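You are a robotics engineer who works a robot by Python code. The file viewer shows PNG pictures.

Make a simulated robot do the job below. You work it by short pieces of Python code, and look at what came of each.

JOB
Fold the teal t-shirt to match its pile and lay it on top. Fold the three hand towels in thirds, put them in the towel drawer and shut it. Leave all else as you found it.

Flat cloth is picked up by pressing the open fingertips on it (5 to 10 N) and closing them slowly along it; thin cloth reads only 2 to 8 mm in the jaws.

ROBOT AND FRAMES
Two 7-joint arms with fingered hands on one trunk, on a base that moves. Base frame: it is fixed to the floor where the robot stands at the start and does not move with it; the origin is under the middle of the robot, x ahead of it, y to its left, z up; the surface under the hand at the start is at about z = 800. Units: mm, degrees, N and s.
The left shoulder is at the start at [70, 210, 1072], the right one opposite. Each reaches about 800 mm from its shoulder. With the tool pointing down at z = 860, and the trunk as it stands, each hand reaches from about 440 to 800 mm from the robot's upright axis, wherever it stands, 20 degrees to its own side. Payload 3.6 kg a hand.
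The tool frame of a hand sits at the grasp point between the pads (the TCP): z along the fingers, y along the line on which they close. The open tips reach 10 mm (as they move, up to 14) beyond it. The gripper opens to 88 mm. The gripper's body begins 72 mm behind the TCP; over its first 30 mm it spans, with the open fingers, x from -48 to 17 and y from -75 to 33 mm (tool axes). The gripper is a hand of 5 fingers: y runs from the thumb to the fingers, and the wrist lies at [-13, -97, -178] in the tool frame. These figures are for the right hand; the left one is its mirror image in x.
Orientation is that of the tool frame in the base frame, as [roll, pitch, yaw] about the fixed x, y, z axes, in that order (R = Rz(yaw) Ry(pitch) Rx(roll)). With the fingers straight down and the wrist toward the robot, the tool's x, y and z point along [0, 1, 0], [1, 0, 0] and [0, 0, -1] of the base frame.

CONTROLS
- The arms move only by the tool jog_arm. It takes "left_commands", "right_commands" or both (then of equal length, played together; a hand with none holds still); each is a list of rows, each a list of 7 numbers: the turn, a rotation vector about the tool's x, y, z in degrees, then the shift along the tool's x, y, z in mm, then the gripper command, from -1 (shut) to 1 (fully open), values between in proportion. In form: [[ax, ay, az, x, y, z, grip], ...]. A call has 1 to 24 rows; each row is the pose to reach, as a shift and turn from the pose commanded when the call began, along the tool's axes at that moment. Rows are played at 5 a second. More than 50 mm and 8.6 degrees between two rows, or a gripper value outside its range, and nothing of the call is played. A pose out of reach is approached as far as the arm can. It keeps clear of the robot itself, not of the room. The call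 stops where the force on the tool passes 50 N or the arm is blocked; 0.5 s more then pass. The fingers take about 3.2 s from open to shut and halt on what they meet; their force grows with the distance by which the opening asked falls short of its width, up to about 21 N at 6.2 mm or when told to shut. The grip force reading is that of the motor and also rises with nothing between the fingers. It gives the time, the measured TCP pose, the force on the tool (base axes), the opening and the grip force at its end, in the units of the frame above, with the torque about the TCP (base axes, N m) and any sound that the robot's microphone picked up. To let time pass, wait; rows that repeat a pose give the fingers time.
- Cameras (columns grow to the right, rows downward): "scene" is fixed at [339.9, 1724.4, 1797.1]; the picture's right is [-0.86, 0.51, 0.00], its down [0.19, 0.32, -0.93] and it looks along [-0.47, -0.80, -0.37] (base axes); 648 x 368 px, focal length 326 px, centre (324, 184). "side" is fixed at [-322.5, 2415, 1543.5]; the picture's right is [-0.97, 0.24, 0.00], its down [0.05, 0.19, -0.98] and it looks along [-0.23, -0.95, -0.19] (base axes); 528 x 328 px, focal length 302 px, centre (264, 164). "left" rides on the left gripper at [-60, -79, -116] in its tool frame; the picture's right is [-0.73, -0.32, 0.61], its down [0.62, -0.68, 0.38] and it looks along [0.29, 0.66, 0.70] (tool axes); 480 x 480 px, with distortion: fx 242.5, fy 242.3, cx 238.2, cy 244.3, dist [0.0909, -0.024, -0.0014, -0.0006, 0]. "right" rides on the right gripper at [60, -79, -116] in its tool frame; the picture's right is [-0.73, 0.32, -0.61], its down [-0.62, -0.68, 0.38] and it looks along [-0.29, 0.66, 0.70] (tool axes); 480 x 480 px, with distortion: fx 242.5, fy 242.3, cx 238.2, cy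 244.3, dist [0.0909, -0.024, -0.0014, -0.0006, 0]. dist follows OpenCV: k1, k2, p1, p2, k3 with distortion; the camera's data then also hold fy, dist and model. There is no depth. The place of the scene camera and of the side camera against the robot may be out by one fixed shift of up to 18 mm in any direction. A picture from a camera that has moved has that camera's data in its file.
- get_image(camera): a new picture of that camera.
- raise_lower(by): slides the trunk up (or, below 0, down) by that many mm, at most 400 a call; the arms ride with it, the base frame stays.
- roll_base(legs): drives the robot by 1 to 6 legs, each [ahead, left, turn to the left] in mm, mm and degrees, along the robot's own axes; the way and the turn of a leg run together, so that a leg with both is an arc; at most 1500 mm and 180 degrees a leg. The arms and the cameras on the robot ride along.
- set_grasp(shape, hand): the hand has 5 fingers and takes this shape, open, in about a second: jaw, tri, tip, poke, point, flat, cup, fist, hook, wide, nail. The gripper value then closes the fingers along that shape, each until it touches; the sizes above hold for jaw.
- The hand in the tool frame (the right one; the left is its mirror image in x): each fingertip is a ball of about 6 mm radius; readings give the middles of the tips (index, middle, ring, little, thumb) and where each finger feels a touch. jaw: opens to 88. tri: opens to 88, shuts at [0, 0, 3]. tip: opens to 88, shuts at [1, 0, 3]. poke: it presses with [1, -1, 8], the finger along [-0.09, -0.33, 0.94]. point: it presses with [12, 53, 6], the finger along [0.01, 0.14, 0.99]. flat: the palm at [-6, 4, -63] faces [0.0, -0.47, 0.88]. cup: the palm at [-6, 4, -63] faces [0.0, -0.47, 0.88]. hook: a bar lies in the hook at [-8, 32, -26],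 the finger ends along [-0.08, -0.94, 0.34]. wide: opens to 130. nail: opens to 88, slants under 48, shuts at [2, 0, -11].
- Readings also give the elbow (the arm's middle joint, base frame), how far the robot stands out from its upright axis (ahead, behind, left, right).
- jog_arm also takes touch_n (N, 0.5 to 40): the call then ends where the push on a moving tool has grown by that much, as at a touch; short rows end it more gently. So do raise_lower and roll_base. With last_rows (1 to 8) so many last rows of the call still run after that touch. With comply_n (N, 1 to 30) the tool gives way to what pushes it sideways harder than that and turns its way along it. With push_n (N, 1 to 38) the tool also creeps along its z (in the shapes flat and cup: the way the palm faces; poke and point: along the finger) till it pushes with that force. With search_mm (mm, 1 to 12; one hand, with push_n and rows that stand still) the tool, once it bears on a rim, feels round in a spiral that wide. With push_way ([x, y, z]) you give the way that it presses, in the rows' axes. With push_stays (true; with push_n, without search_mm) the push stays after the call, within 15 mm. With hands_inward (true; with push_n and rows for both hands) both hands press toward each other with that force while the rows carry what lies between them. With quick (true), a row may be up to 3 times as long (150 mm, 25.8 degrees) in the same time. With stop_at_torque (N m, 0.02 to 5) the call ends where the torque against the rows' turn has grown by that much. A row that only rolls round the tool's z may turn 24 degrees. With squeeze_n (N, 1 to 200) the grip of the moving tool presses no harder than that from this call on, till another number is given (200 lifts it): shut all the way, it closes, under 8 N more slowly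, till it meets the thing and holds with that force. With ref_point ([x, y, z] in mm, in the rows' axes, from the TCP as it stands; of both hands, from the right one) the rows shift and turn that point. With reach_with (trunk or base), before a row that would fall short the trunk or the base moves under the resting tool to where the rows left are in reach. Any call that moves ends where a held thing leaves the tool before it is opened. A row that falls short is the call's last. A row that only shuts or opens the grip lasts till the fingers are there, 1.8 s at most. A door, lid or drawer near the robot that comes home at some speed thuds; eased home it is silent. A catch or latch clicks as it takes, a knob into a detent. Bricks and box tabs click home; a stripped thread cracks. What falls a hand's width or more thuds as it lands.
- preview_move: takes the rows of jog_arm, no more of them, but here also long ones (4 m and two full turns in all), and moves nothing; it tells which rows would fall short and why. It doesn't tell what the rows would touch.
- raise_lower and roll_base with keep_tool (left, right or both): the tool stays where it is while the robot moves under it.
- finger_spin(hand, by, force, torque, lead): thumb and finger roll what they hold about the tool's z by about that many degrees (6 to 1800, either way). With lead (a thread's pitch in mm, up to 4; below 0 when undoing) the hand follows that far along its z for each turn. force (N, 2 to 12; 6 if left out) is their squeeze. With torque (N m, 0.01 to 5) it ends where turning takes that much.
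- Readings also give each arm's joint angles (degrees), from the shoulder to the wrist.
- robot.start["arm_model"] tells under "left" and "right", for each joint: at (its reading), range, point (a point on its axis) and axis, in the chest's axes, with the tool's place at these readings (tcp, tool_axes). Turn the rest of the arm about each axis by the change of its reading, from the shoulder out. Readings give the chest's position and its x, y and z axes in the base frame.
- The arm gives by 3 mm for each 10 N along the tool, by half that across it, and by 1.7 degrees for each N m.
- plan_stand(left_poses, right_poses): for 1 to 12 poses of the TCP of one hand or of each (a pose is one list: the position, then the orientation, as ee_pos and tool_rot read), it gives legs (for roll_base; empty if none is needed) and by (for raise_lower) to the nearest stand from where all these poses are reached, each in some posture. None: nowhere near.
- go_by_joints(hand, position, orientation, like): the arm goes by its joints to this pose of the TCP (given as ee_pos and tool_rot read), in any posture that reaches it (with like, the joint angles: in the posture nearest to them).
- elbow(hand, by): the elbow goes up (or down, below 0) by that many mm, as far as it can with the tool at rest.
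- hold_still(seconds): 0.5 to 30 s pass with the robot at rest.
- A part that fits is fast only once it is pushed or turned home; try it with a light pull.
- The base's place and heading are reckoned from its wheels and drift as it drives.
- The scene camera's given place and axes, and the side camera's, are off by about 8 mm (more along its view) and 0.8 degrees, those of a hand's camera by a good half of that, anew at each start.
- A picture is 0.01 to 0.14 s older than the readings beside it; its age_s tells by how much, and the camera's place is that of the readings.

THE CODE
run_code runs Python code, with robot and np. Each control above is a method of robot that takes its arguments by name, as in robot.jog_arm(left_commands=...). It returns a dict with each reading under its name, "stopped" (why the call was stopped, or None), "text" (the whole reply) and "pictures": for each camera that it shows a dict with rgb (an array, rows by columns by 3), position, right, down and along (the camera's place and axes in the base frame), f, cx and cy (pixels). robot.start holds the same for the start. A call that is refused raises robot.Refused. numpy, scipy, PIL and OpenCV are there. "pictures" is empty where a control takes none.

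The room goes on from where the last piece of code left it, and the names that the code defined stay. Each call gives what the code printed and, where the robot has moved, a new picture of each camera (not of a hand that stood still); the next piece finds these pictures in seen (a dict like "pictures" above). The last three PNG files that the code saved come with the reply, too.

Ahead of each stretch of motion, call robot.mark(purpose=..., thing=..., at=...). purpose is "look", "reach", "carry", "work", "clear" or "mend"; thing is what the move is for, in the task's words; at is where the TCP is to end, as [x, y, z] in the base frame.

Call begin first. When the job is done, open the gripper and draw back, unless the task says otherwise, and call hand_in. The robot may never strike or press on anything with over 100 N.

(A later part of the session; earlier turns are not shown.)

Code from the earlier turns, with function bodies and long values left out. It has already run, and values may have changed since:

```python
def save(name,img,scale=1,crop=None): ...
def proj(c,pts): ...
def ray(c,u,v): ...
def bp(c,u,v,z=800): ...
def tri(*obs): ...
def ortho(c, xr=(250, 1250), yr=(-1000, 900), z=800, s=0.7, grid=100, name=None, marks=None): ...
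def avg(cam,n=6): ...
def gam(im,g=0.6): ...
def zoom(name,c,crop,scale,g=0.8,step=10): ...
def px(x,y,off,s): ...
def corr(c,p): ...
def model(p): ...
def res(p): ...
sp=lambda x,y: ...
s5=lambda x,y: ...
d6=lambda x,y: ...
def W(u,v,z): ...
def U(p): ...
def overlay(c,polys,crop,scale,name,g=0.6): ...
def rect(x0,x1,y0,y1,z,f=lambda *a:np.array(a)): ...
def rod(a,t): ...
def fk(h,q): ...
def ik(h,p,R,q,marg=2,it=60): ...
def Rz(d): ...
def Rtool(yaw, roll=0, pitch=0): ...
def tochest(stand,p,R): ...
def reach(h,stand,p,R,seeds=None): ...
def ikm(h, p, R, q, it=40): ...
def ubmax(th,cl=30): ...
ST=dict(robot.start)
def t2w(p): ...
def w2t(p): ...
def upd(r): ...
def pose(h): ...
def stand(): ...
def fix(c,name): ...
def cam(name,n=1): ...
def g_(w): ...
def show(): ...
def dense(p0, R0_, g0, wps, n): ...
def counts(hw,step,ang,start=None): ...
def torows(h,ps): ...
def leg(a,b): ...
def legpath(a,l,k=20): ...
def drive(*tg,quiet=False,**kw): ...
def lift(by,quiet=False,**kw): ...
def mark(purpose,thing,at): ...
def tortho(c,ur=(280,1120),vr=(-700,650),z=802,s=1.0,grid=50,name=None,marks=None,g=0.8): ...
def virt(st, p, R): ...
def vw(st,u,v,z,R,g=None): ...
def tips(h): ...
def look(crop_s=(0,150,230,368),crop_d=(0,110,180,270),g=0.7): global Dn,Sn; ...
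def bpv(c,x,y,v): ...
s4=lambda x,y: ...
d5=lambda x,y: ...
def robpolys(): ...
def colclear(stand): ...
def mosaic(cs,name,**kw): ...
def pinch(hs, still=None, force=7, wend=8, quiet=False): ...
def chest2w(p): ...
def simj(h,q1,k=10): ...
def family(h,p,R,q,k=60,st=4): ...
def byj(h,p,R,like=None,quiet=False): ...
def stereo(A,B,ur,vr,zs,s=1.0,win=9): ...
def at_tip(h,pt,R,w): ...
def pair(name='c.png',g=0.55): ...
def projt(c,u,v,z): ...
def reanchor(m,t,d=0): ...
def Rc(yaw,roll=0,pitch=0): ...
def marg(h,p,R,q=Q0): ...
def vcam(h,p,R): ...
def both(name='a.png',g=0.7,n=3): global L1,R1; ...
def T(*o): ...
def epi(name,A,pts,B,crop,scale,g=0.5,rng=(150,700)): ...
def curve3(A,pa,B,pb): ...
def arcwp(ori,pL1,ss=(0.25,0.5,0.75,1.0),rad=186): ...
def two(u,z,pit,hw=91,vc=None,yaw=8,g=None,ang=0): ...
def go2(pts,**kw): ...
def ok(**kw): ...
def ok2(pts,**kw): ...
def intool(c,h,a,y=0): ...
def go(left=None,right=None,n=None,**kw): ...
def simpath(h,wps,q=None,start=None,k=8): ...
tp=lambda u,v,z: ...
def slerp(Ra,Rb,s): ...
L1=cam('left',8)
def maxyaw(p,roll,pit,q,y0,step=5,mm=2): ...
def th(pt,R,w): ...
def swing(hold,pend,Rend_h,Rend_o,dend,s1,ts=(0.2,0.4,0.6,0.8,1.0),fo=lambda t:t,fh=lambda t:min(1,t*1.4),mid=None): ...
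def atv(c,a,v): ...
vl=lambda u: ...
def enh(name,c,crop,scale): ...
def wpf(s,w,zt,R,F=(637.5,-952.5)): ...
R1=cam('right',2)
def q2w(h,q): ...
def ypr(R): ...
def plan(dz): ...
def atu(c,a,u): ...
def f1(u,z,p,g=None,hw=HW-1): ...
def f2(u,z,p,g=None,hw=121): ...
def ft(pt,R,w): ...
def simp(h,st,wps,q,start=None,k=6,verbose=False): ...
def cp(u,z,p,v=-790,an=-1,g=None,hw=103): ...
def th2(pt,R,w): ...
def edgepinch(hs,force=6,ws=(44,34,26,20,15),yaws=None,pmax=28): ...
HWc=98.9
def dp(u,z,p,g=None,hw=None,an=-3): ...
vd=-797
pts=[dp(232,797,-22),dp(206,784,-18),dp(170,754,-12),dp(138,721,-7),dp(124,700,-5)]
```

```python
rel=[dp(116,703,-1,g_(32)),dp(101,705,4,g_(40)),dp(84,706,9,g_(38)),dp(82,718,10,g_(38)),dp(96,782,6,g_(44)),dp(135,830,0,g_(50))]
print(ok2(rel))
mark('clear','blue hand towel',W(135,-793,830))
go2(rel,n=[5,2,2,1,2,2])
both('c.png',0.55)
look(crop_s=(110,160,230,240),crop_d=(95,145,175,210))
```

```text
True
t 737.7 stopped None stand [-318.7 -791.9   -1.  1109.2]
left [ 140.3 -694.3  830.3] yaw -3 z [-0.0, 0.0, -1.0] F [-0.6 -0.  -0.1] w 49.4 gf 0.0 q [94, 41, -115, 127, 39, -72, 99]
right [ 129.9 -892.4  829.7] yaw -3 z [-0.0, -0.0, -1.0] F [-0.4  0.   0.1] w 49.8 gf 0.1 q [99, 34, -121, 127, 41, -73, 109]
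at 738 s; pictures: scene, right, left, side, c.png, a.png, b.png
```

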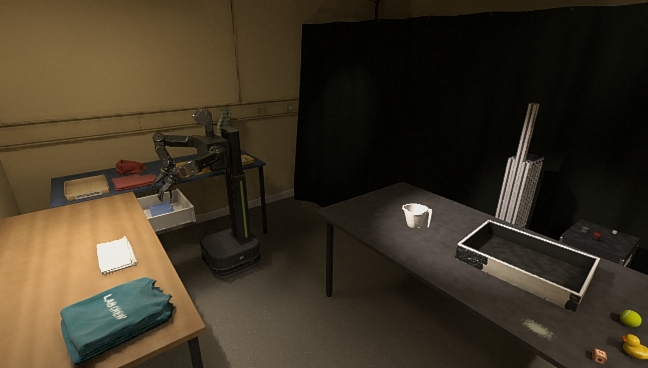

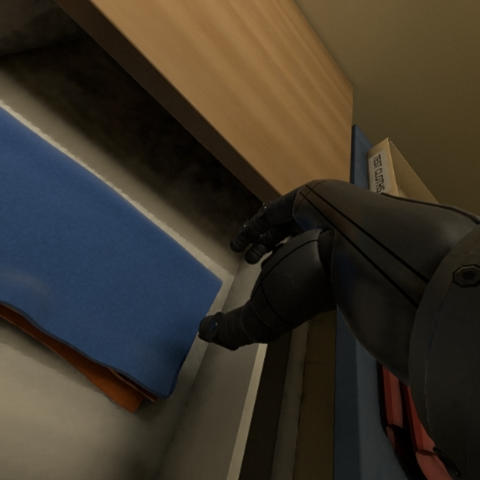

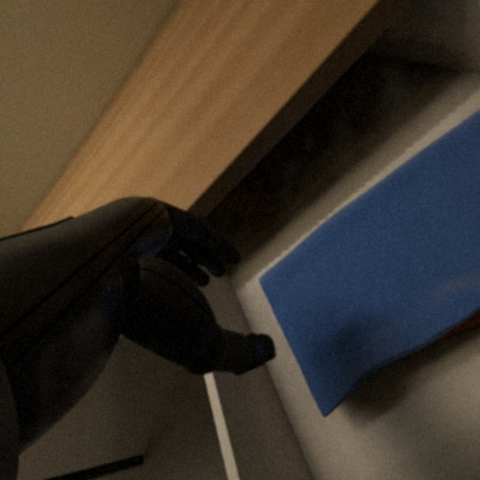

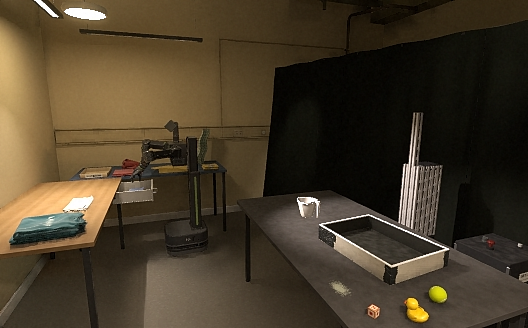

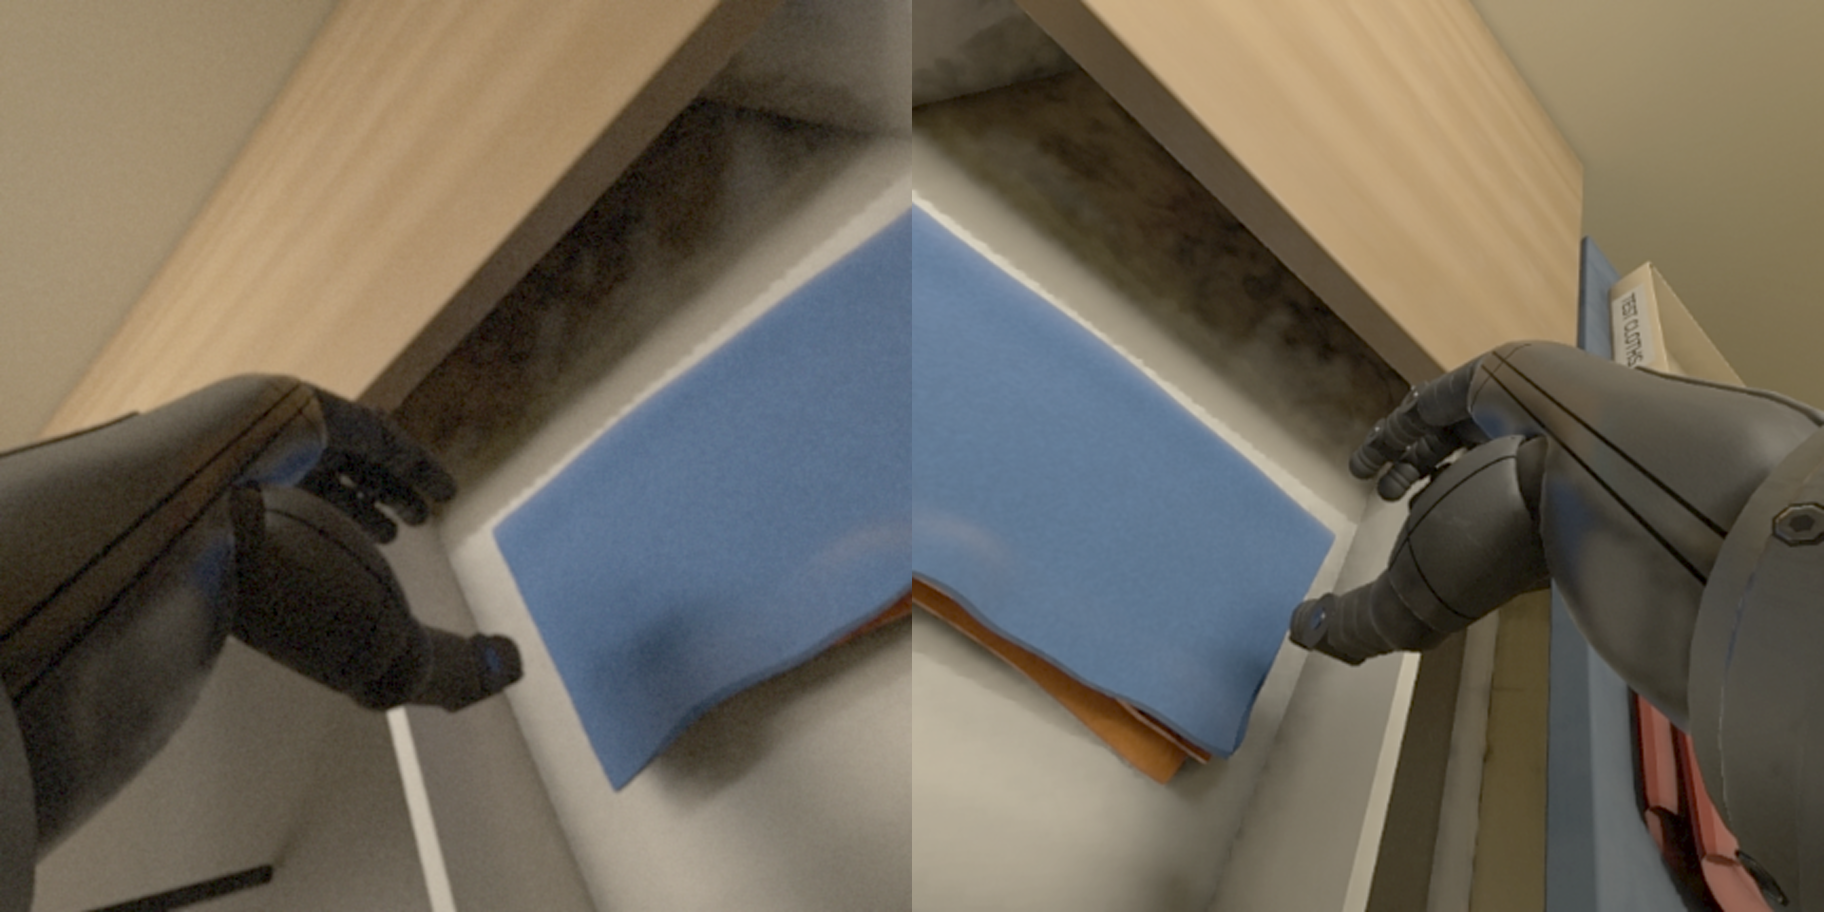

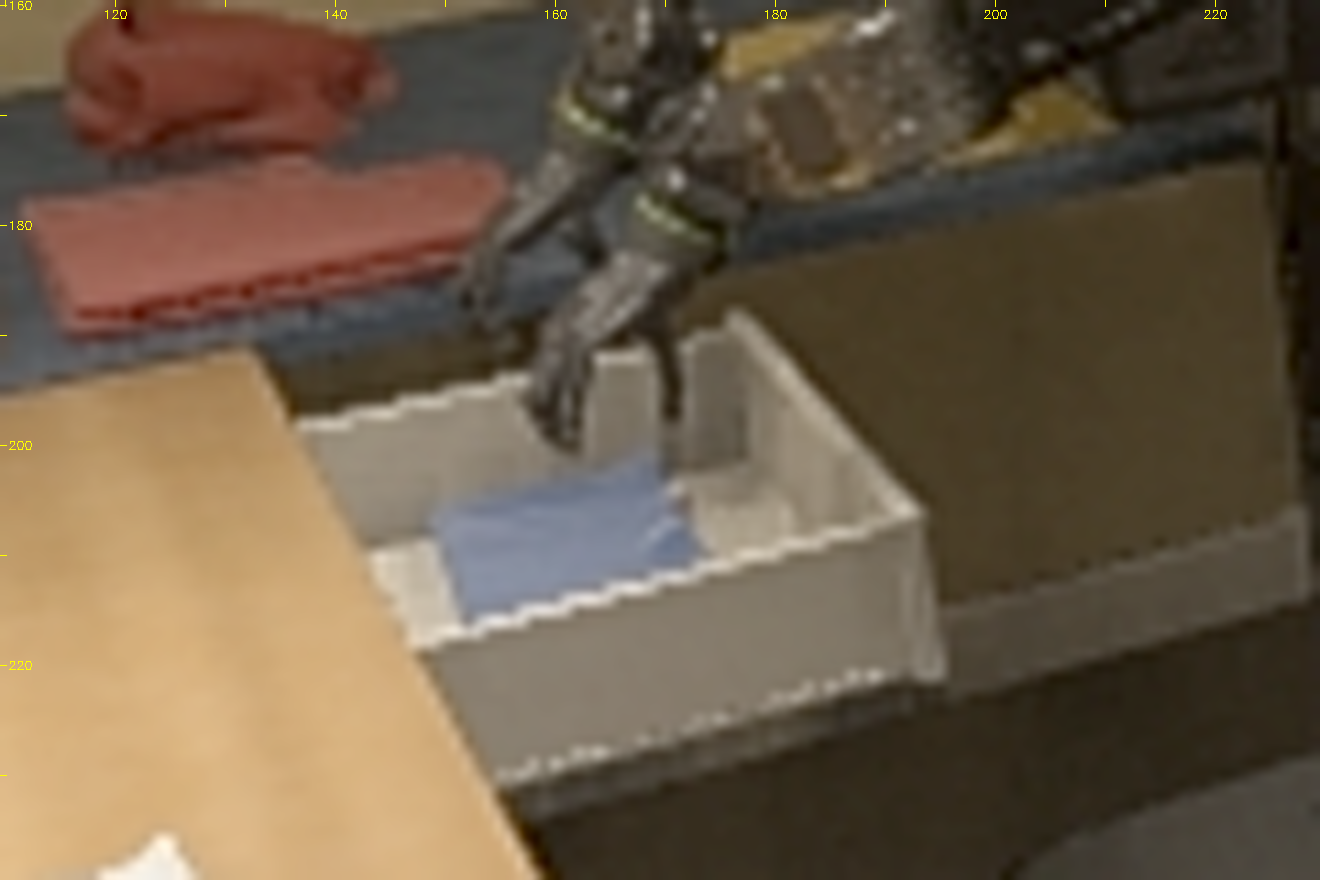

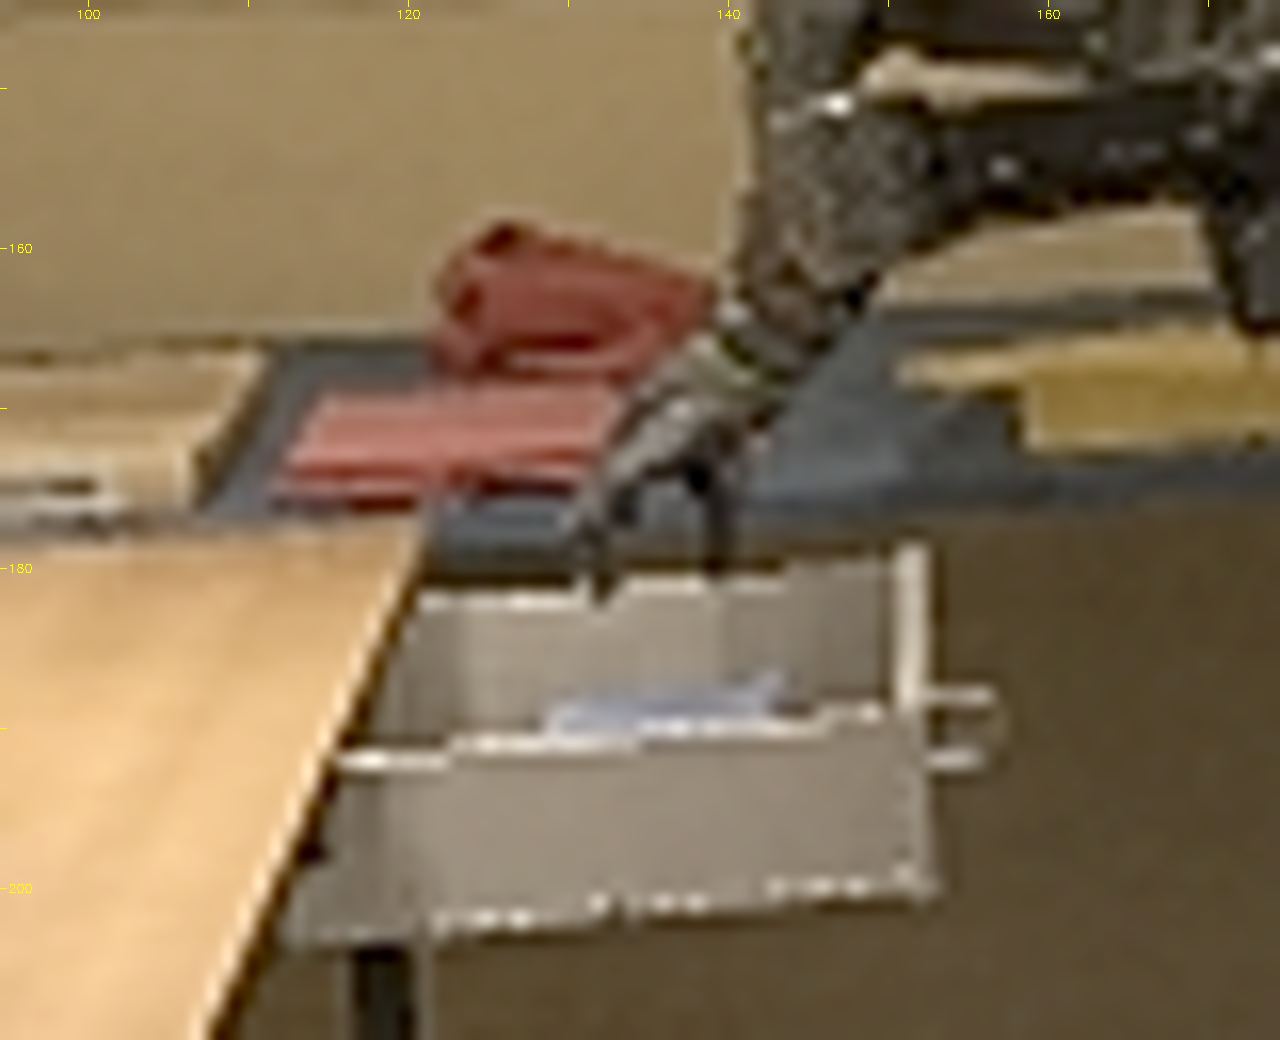

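```python
print('blue L',[U(bp(L1,*p,682)).round().tolist()[:2] for p in[(260,280),(479,110),(325,416),(479,310)]],'R',[U(bp(R1,*p,682)).round().tolist()[:2] for p in[(222,283),(0,107),(167,398),(0,303)]])
Sn=cam('scene',2)
print('white scene',[U(bp(Sn,*p,810)).round().tolist()[:2] for p in[(136,262),(101,273),(124.5,236),(96.5,244)]])
mark('reach','white hand towel',W(475,-148,815))
pts=[cp(215,872,-5,-795,-2,g_(54),100),cp(352,890,-10,-803,-1,g_(54),100)]
print(ok2(pts))
go2(pts,n=[3,4],quiet=True)
drive((-240,-148,0),quiet=True);show()
both('c.png',0.8)
```

```text
blue L [[238.0, -657.0], [224.0, -933.0], [84.0, -645.0], [92.0, -796.0]] R [[221.0, -957.0], [244.0, -669.0], [82.0, -947.0], [96.0, -790.0]]
white scene [[455.0, -2.0], [605.0, -4.0], [464.0, -324.0], [600.0, -320.0]]
True
t 743.9 stopped None stand [-243.7 -150.5    0.5 1107.3]
left [426.7 -45.2 889.8] yaw 0 z [0.18, 0.0, -0.98] F [ 0.8 -0.2  0.2] w 53.6 gf 0.1 q [96, 27, -110, 84, 49, -53, 78]
right [ 428.5 -244.8  889.5] yaw 1 z [0.17, 0.0, -0.98] F [-0.  -0.1  0. ] w 54.5 gf 0.0 q [101, 24, -118, 83, 52, -49, 82]
at 744 s; pictures: scene, right, left, side, c.png
```

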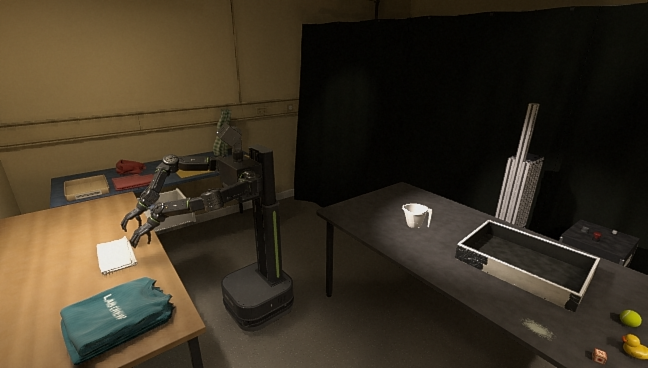

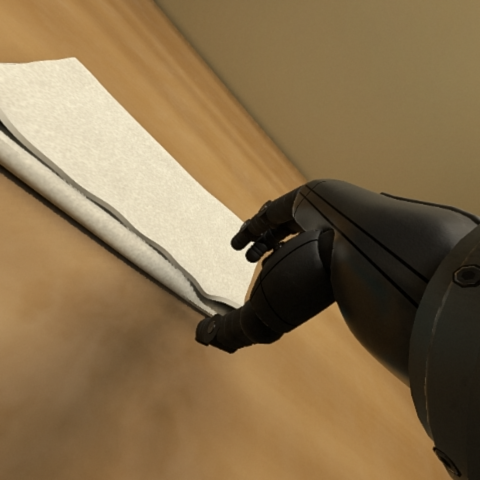

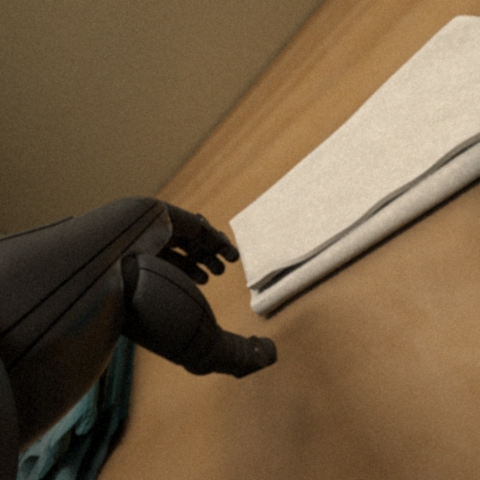

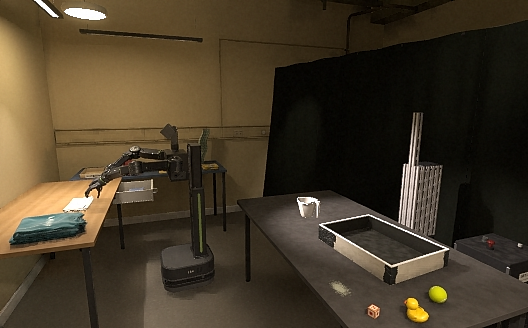

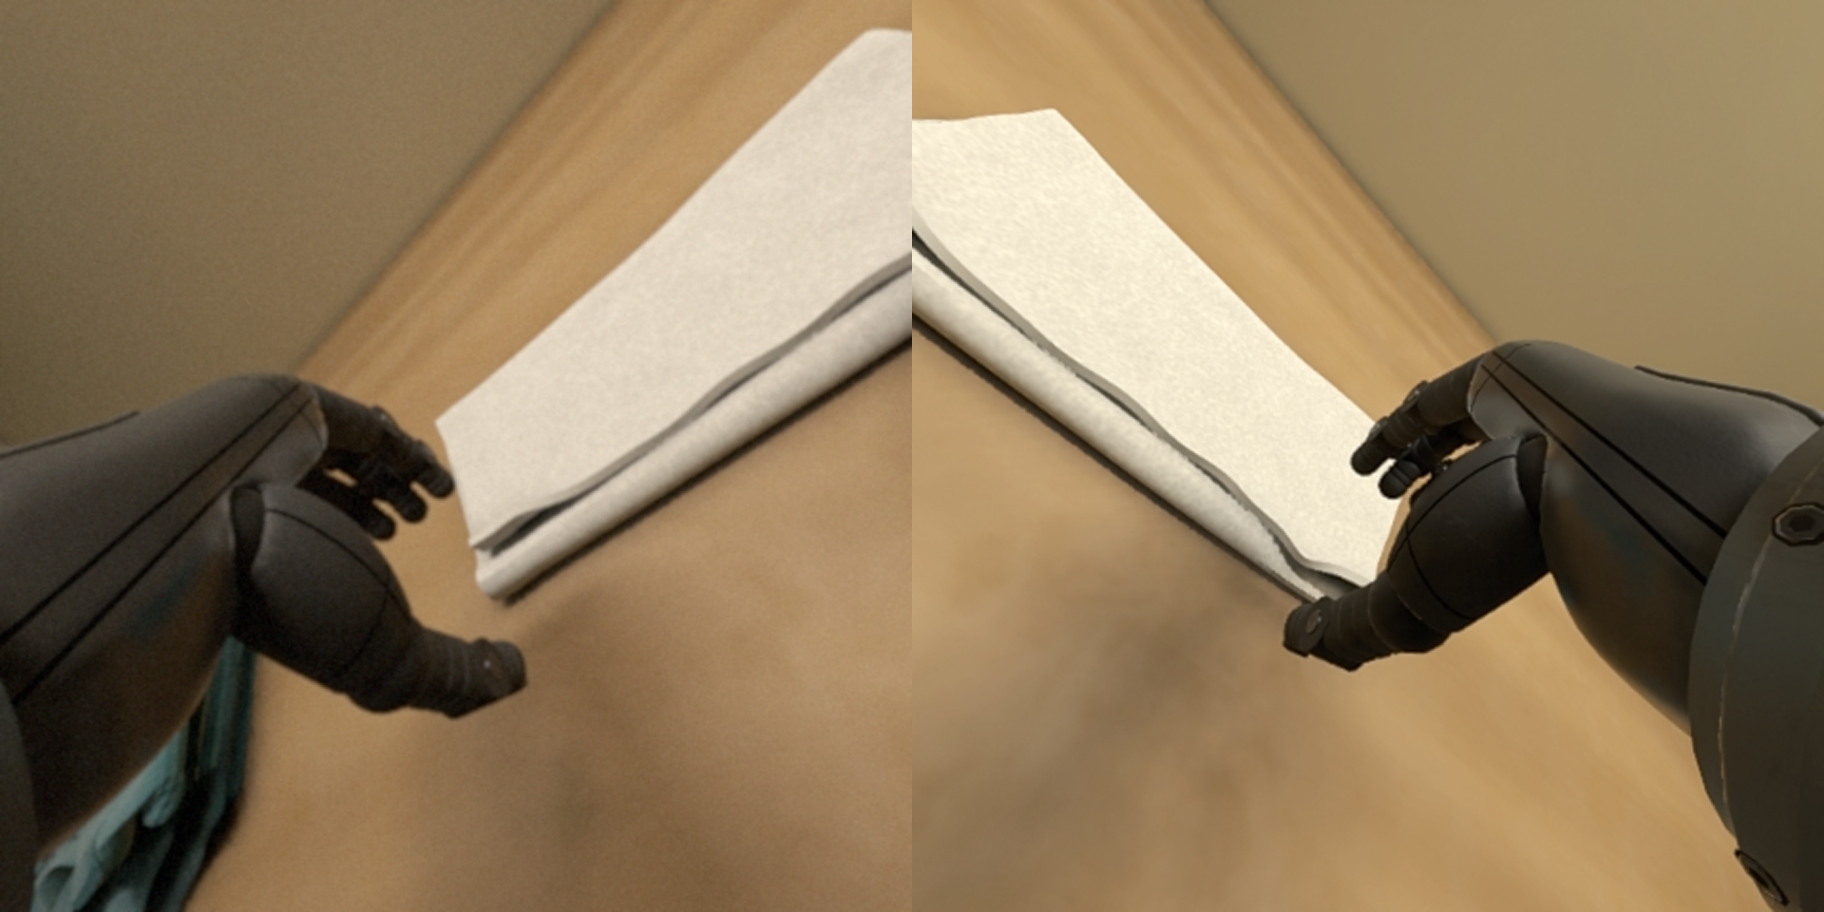

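```python
print('near L',[U(bp(L1,*p,804)).round(1).tolist()[:2] for p in[(263,315),(310,286),(380,241),(479,177)]])
print('flap L',[U(bp(L1,*p,818)).round(1).tolist()[:2] for p in[(250,289),(290,267),(330,242),(400,191),(479,136)]])
print('near R',[U(bp(R1,*p,804)).round(1).tolist()[:2] for p in[(0,163),(70,216),(140,267),(205,314)]])
print('flap R',[U(bp(R1,*p,818)).round(1).tolist()[:2] for p in[(0,116),(100,202),(160,250),(205,294),(240,306)]])
print('far',[U(bp(L1,*p,816)).round().tolist()[:2] for p in[(230,222),(345,122),(458,17)]],[U(bp(R1,*p,816)).round().tolist()[:2] for p in[(75,57),(205,188),(245,221)]])
print('ends',[U(bp(L1,*p,812)).round().tolist()[:2] for p in[(240,255),(251,305)]],[U(bp(R1,*p,814)).round().tolist()[:2] for p in[(257,262),(244,302)]])
```

```text
near L [[468.5, -11.0], [464.1, -65.6], [461.1, -132.0], [458.8, -202.4]]
flap L [[492.8, -14.1], [483.5, -62.0], [478.6, -103.4], [477.8, -165.8], [475.5, -219.2]]
near R [[467.0, -85.6], [463.7, -138.5], [461.7, -202.4], [460.9, -276.0]]
flap R [[489.4, -63.7], [480.7, -146.0], [477.9, -205.8], [468.3, -262.1], [483.0, -303.0]]
far [[620.0, -17.0], [608.0, -198.0], [607.0, -320.0]] [[626.0, -16.0], [610.0, -204.0], [618.0, -276.0]]
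ends [[553.0, -13.0], [481.0, -6.0]] [[565.0, -314.0], [495.0, -309.0]]
at 744 s; pictures: none, as the robot has not moved
```

```python
Rg=Rtool(-1.5,0,-9.7)
gl=th2((453,-60,812),Rg,57);gr_=th2((448.5,-258,812),Rg,57)
print(U(gl[0]),U(gr_[0]),ok2([(gl,gr_),cp(507,813,-25,-160,-1.5,hw=99),cp(500,905,-22,-160,-1.5,hw=99),cp(440,960,-18,-160,-1,hw=99)]))
go(left=[(gl[0]+W(-3,0,25),Rg,g_(57)),gl],right=[(gr_[0]+W(-3,0,25),Rg,g_(57)),gr_],n=[2,3],quiet=True)
both('a.png',0.8)
mark('work','white hand towel',W(505,-160,814))
edgepinch(['left','right'],force=6,ws=(46,35,26,20,15))
both('c.png',0.7)
Sn=cam('scene',2);zoom('b.png',Sn,(85,215,175,285),15,0.9)
```

```text
[486.5 -60.9 820.8] [ 482.  -258.9  820.8] True
pressed {'left': ([487.3, -59.6, 815.7], 3.1, [False, False, False, False, True]), 'right': ([483.4, -258.4, 816.2], 4.1, [False, False, False, False, True])}
t 751.5 stopped None stand [-243.7 -150.6    0.5 1108.2]
left [508.5 -60.6 813.8] yaw -1 z [0.43, -0.01, -0.9] F [-0.5 -0.   7.6] w 10.4 gf 20.7 q [78, 15, -106, 55, 19, -36, 90]
right [ 504.9 -258.3  813.5] yaw -1 z [0.44, -0.01, -0.9] F [-0.9  0.8  6. ] w 9.2 gf 21.2 q [83, 17, -115, 59, 19, -39, 100]
at 751 s; pictures: scene, right, left, side, a.png, c.png, b.png
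```

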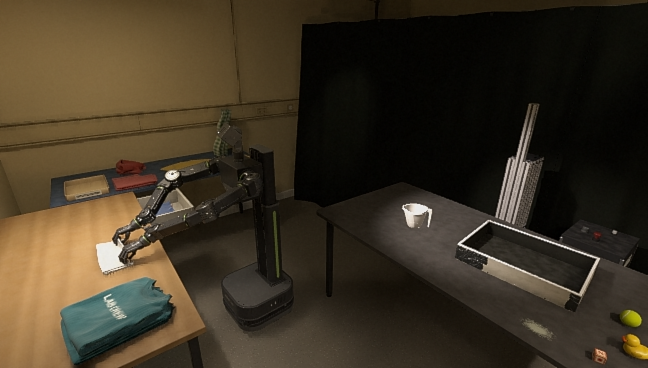

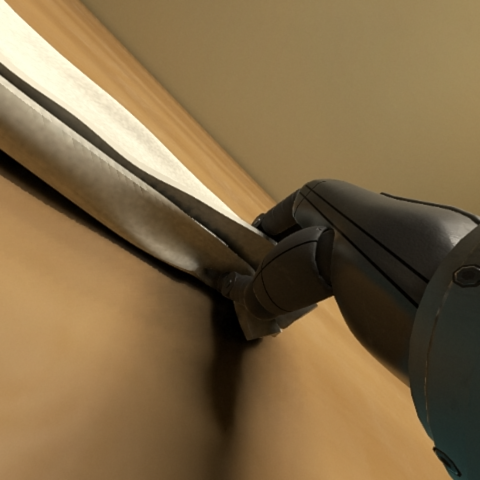

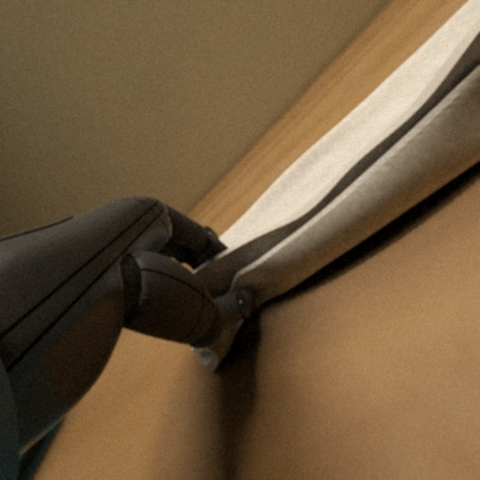

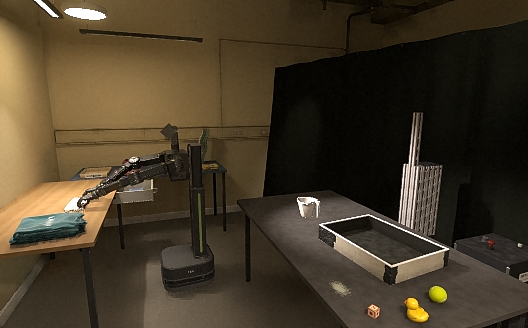

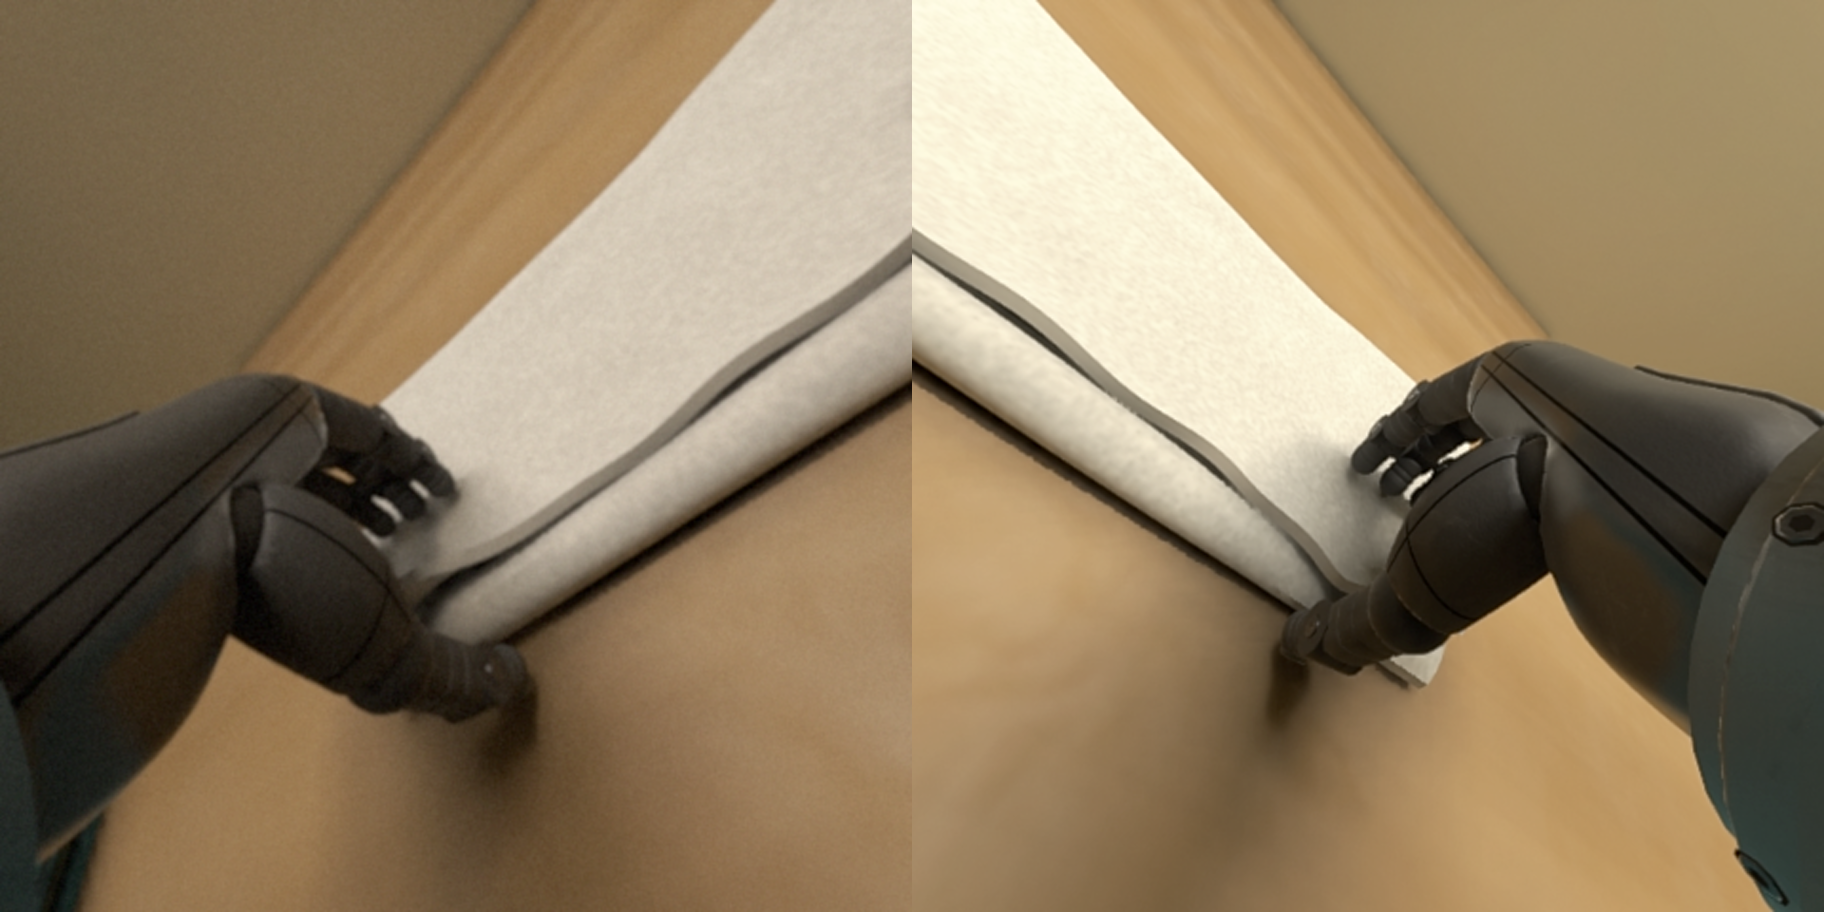

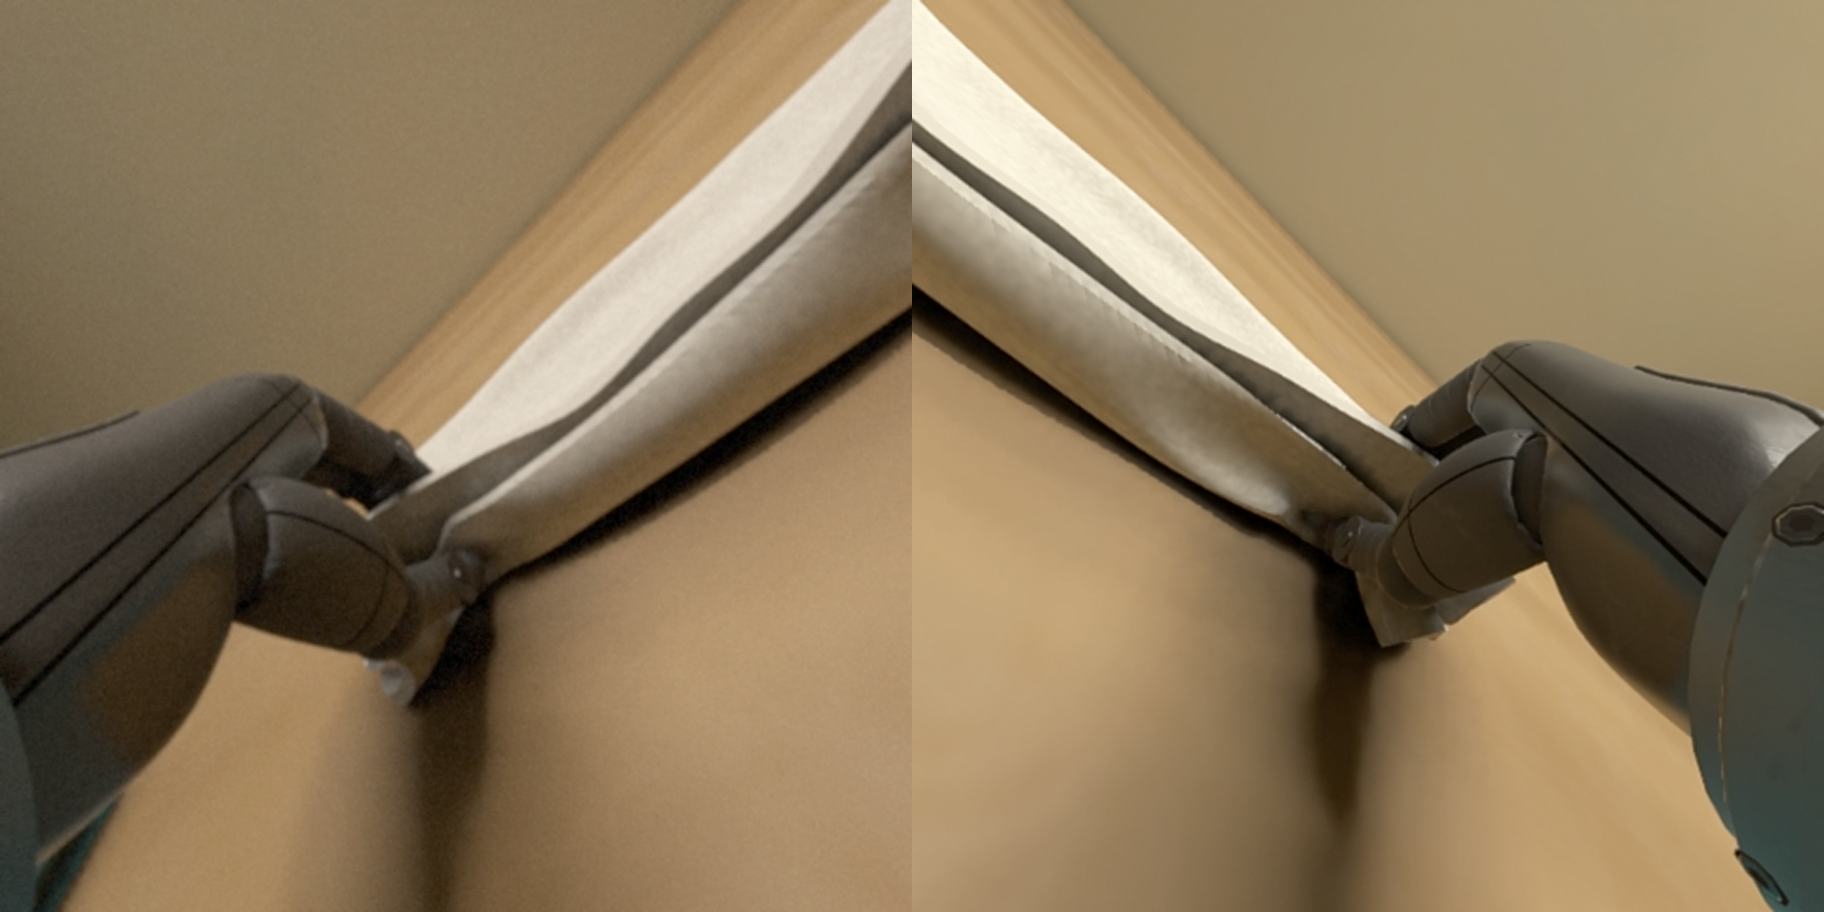

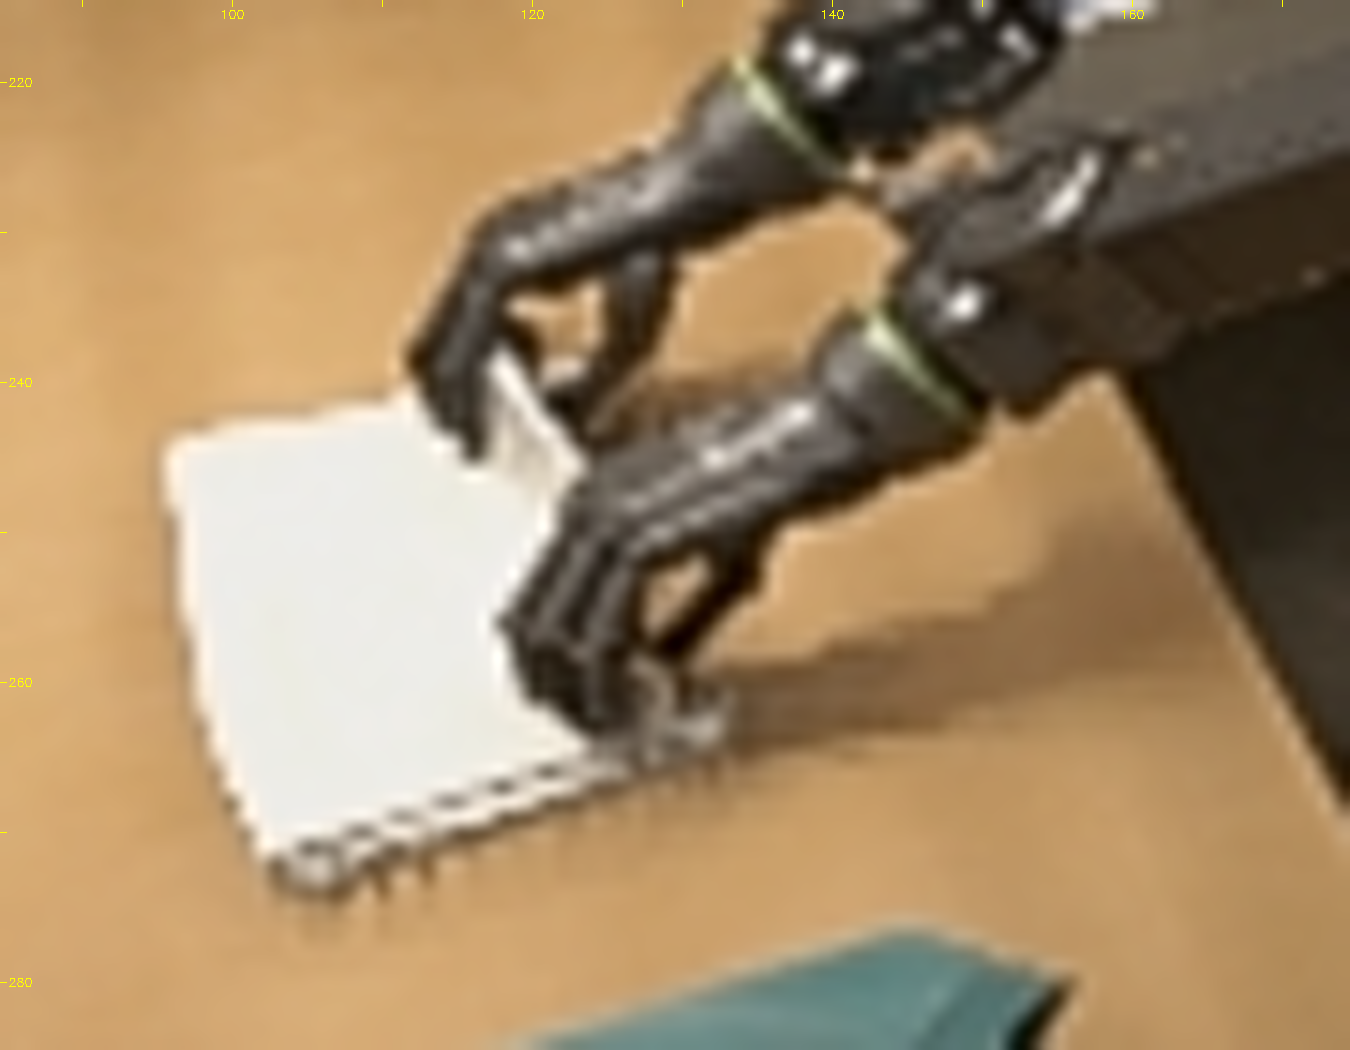

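```python
mark('carry','white hand towel',W(125,-793,714))
HWc=98.8
pts=[cp(506,850,-25,-159.5,-1,hw=HWc),cp(497,908,-22,-158,-0.5,hw=HWc),cp(440,962,-18,-152,0.3,hw=HWc)]
go2(pts,n=[3,3,3])
both('c.png',0.7)
look(crop_s=(85,195,185,280),crop_d=(60,150,135,220))
```

```text
t 754.2 stopped None stand [-243.7 -150.6    0.5 1106.1]
left [440.6 -53.3 958.9] yaw 0 z [0.31, 0.0, -0.95] F [ 0.7  0.  -0.6] w 8.5 gf 21.3 q [99, 28, -104, 86, 45, -57, 77]
right [ 442.  -251.3  959.2] yaw -0 z [0.3, 0.0, -0.95] F [-0.4  1.1 -0.3] w 8.4 gf 21.3 q [105, 28, -114, 87, 48, -52, 82]
at 756 s; pictures: scene, right, left, side, c.png, a.png, b.png
```

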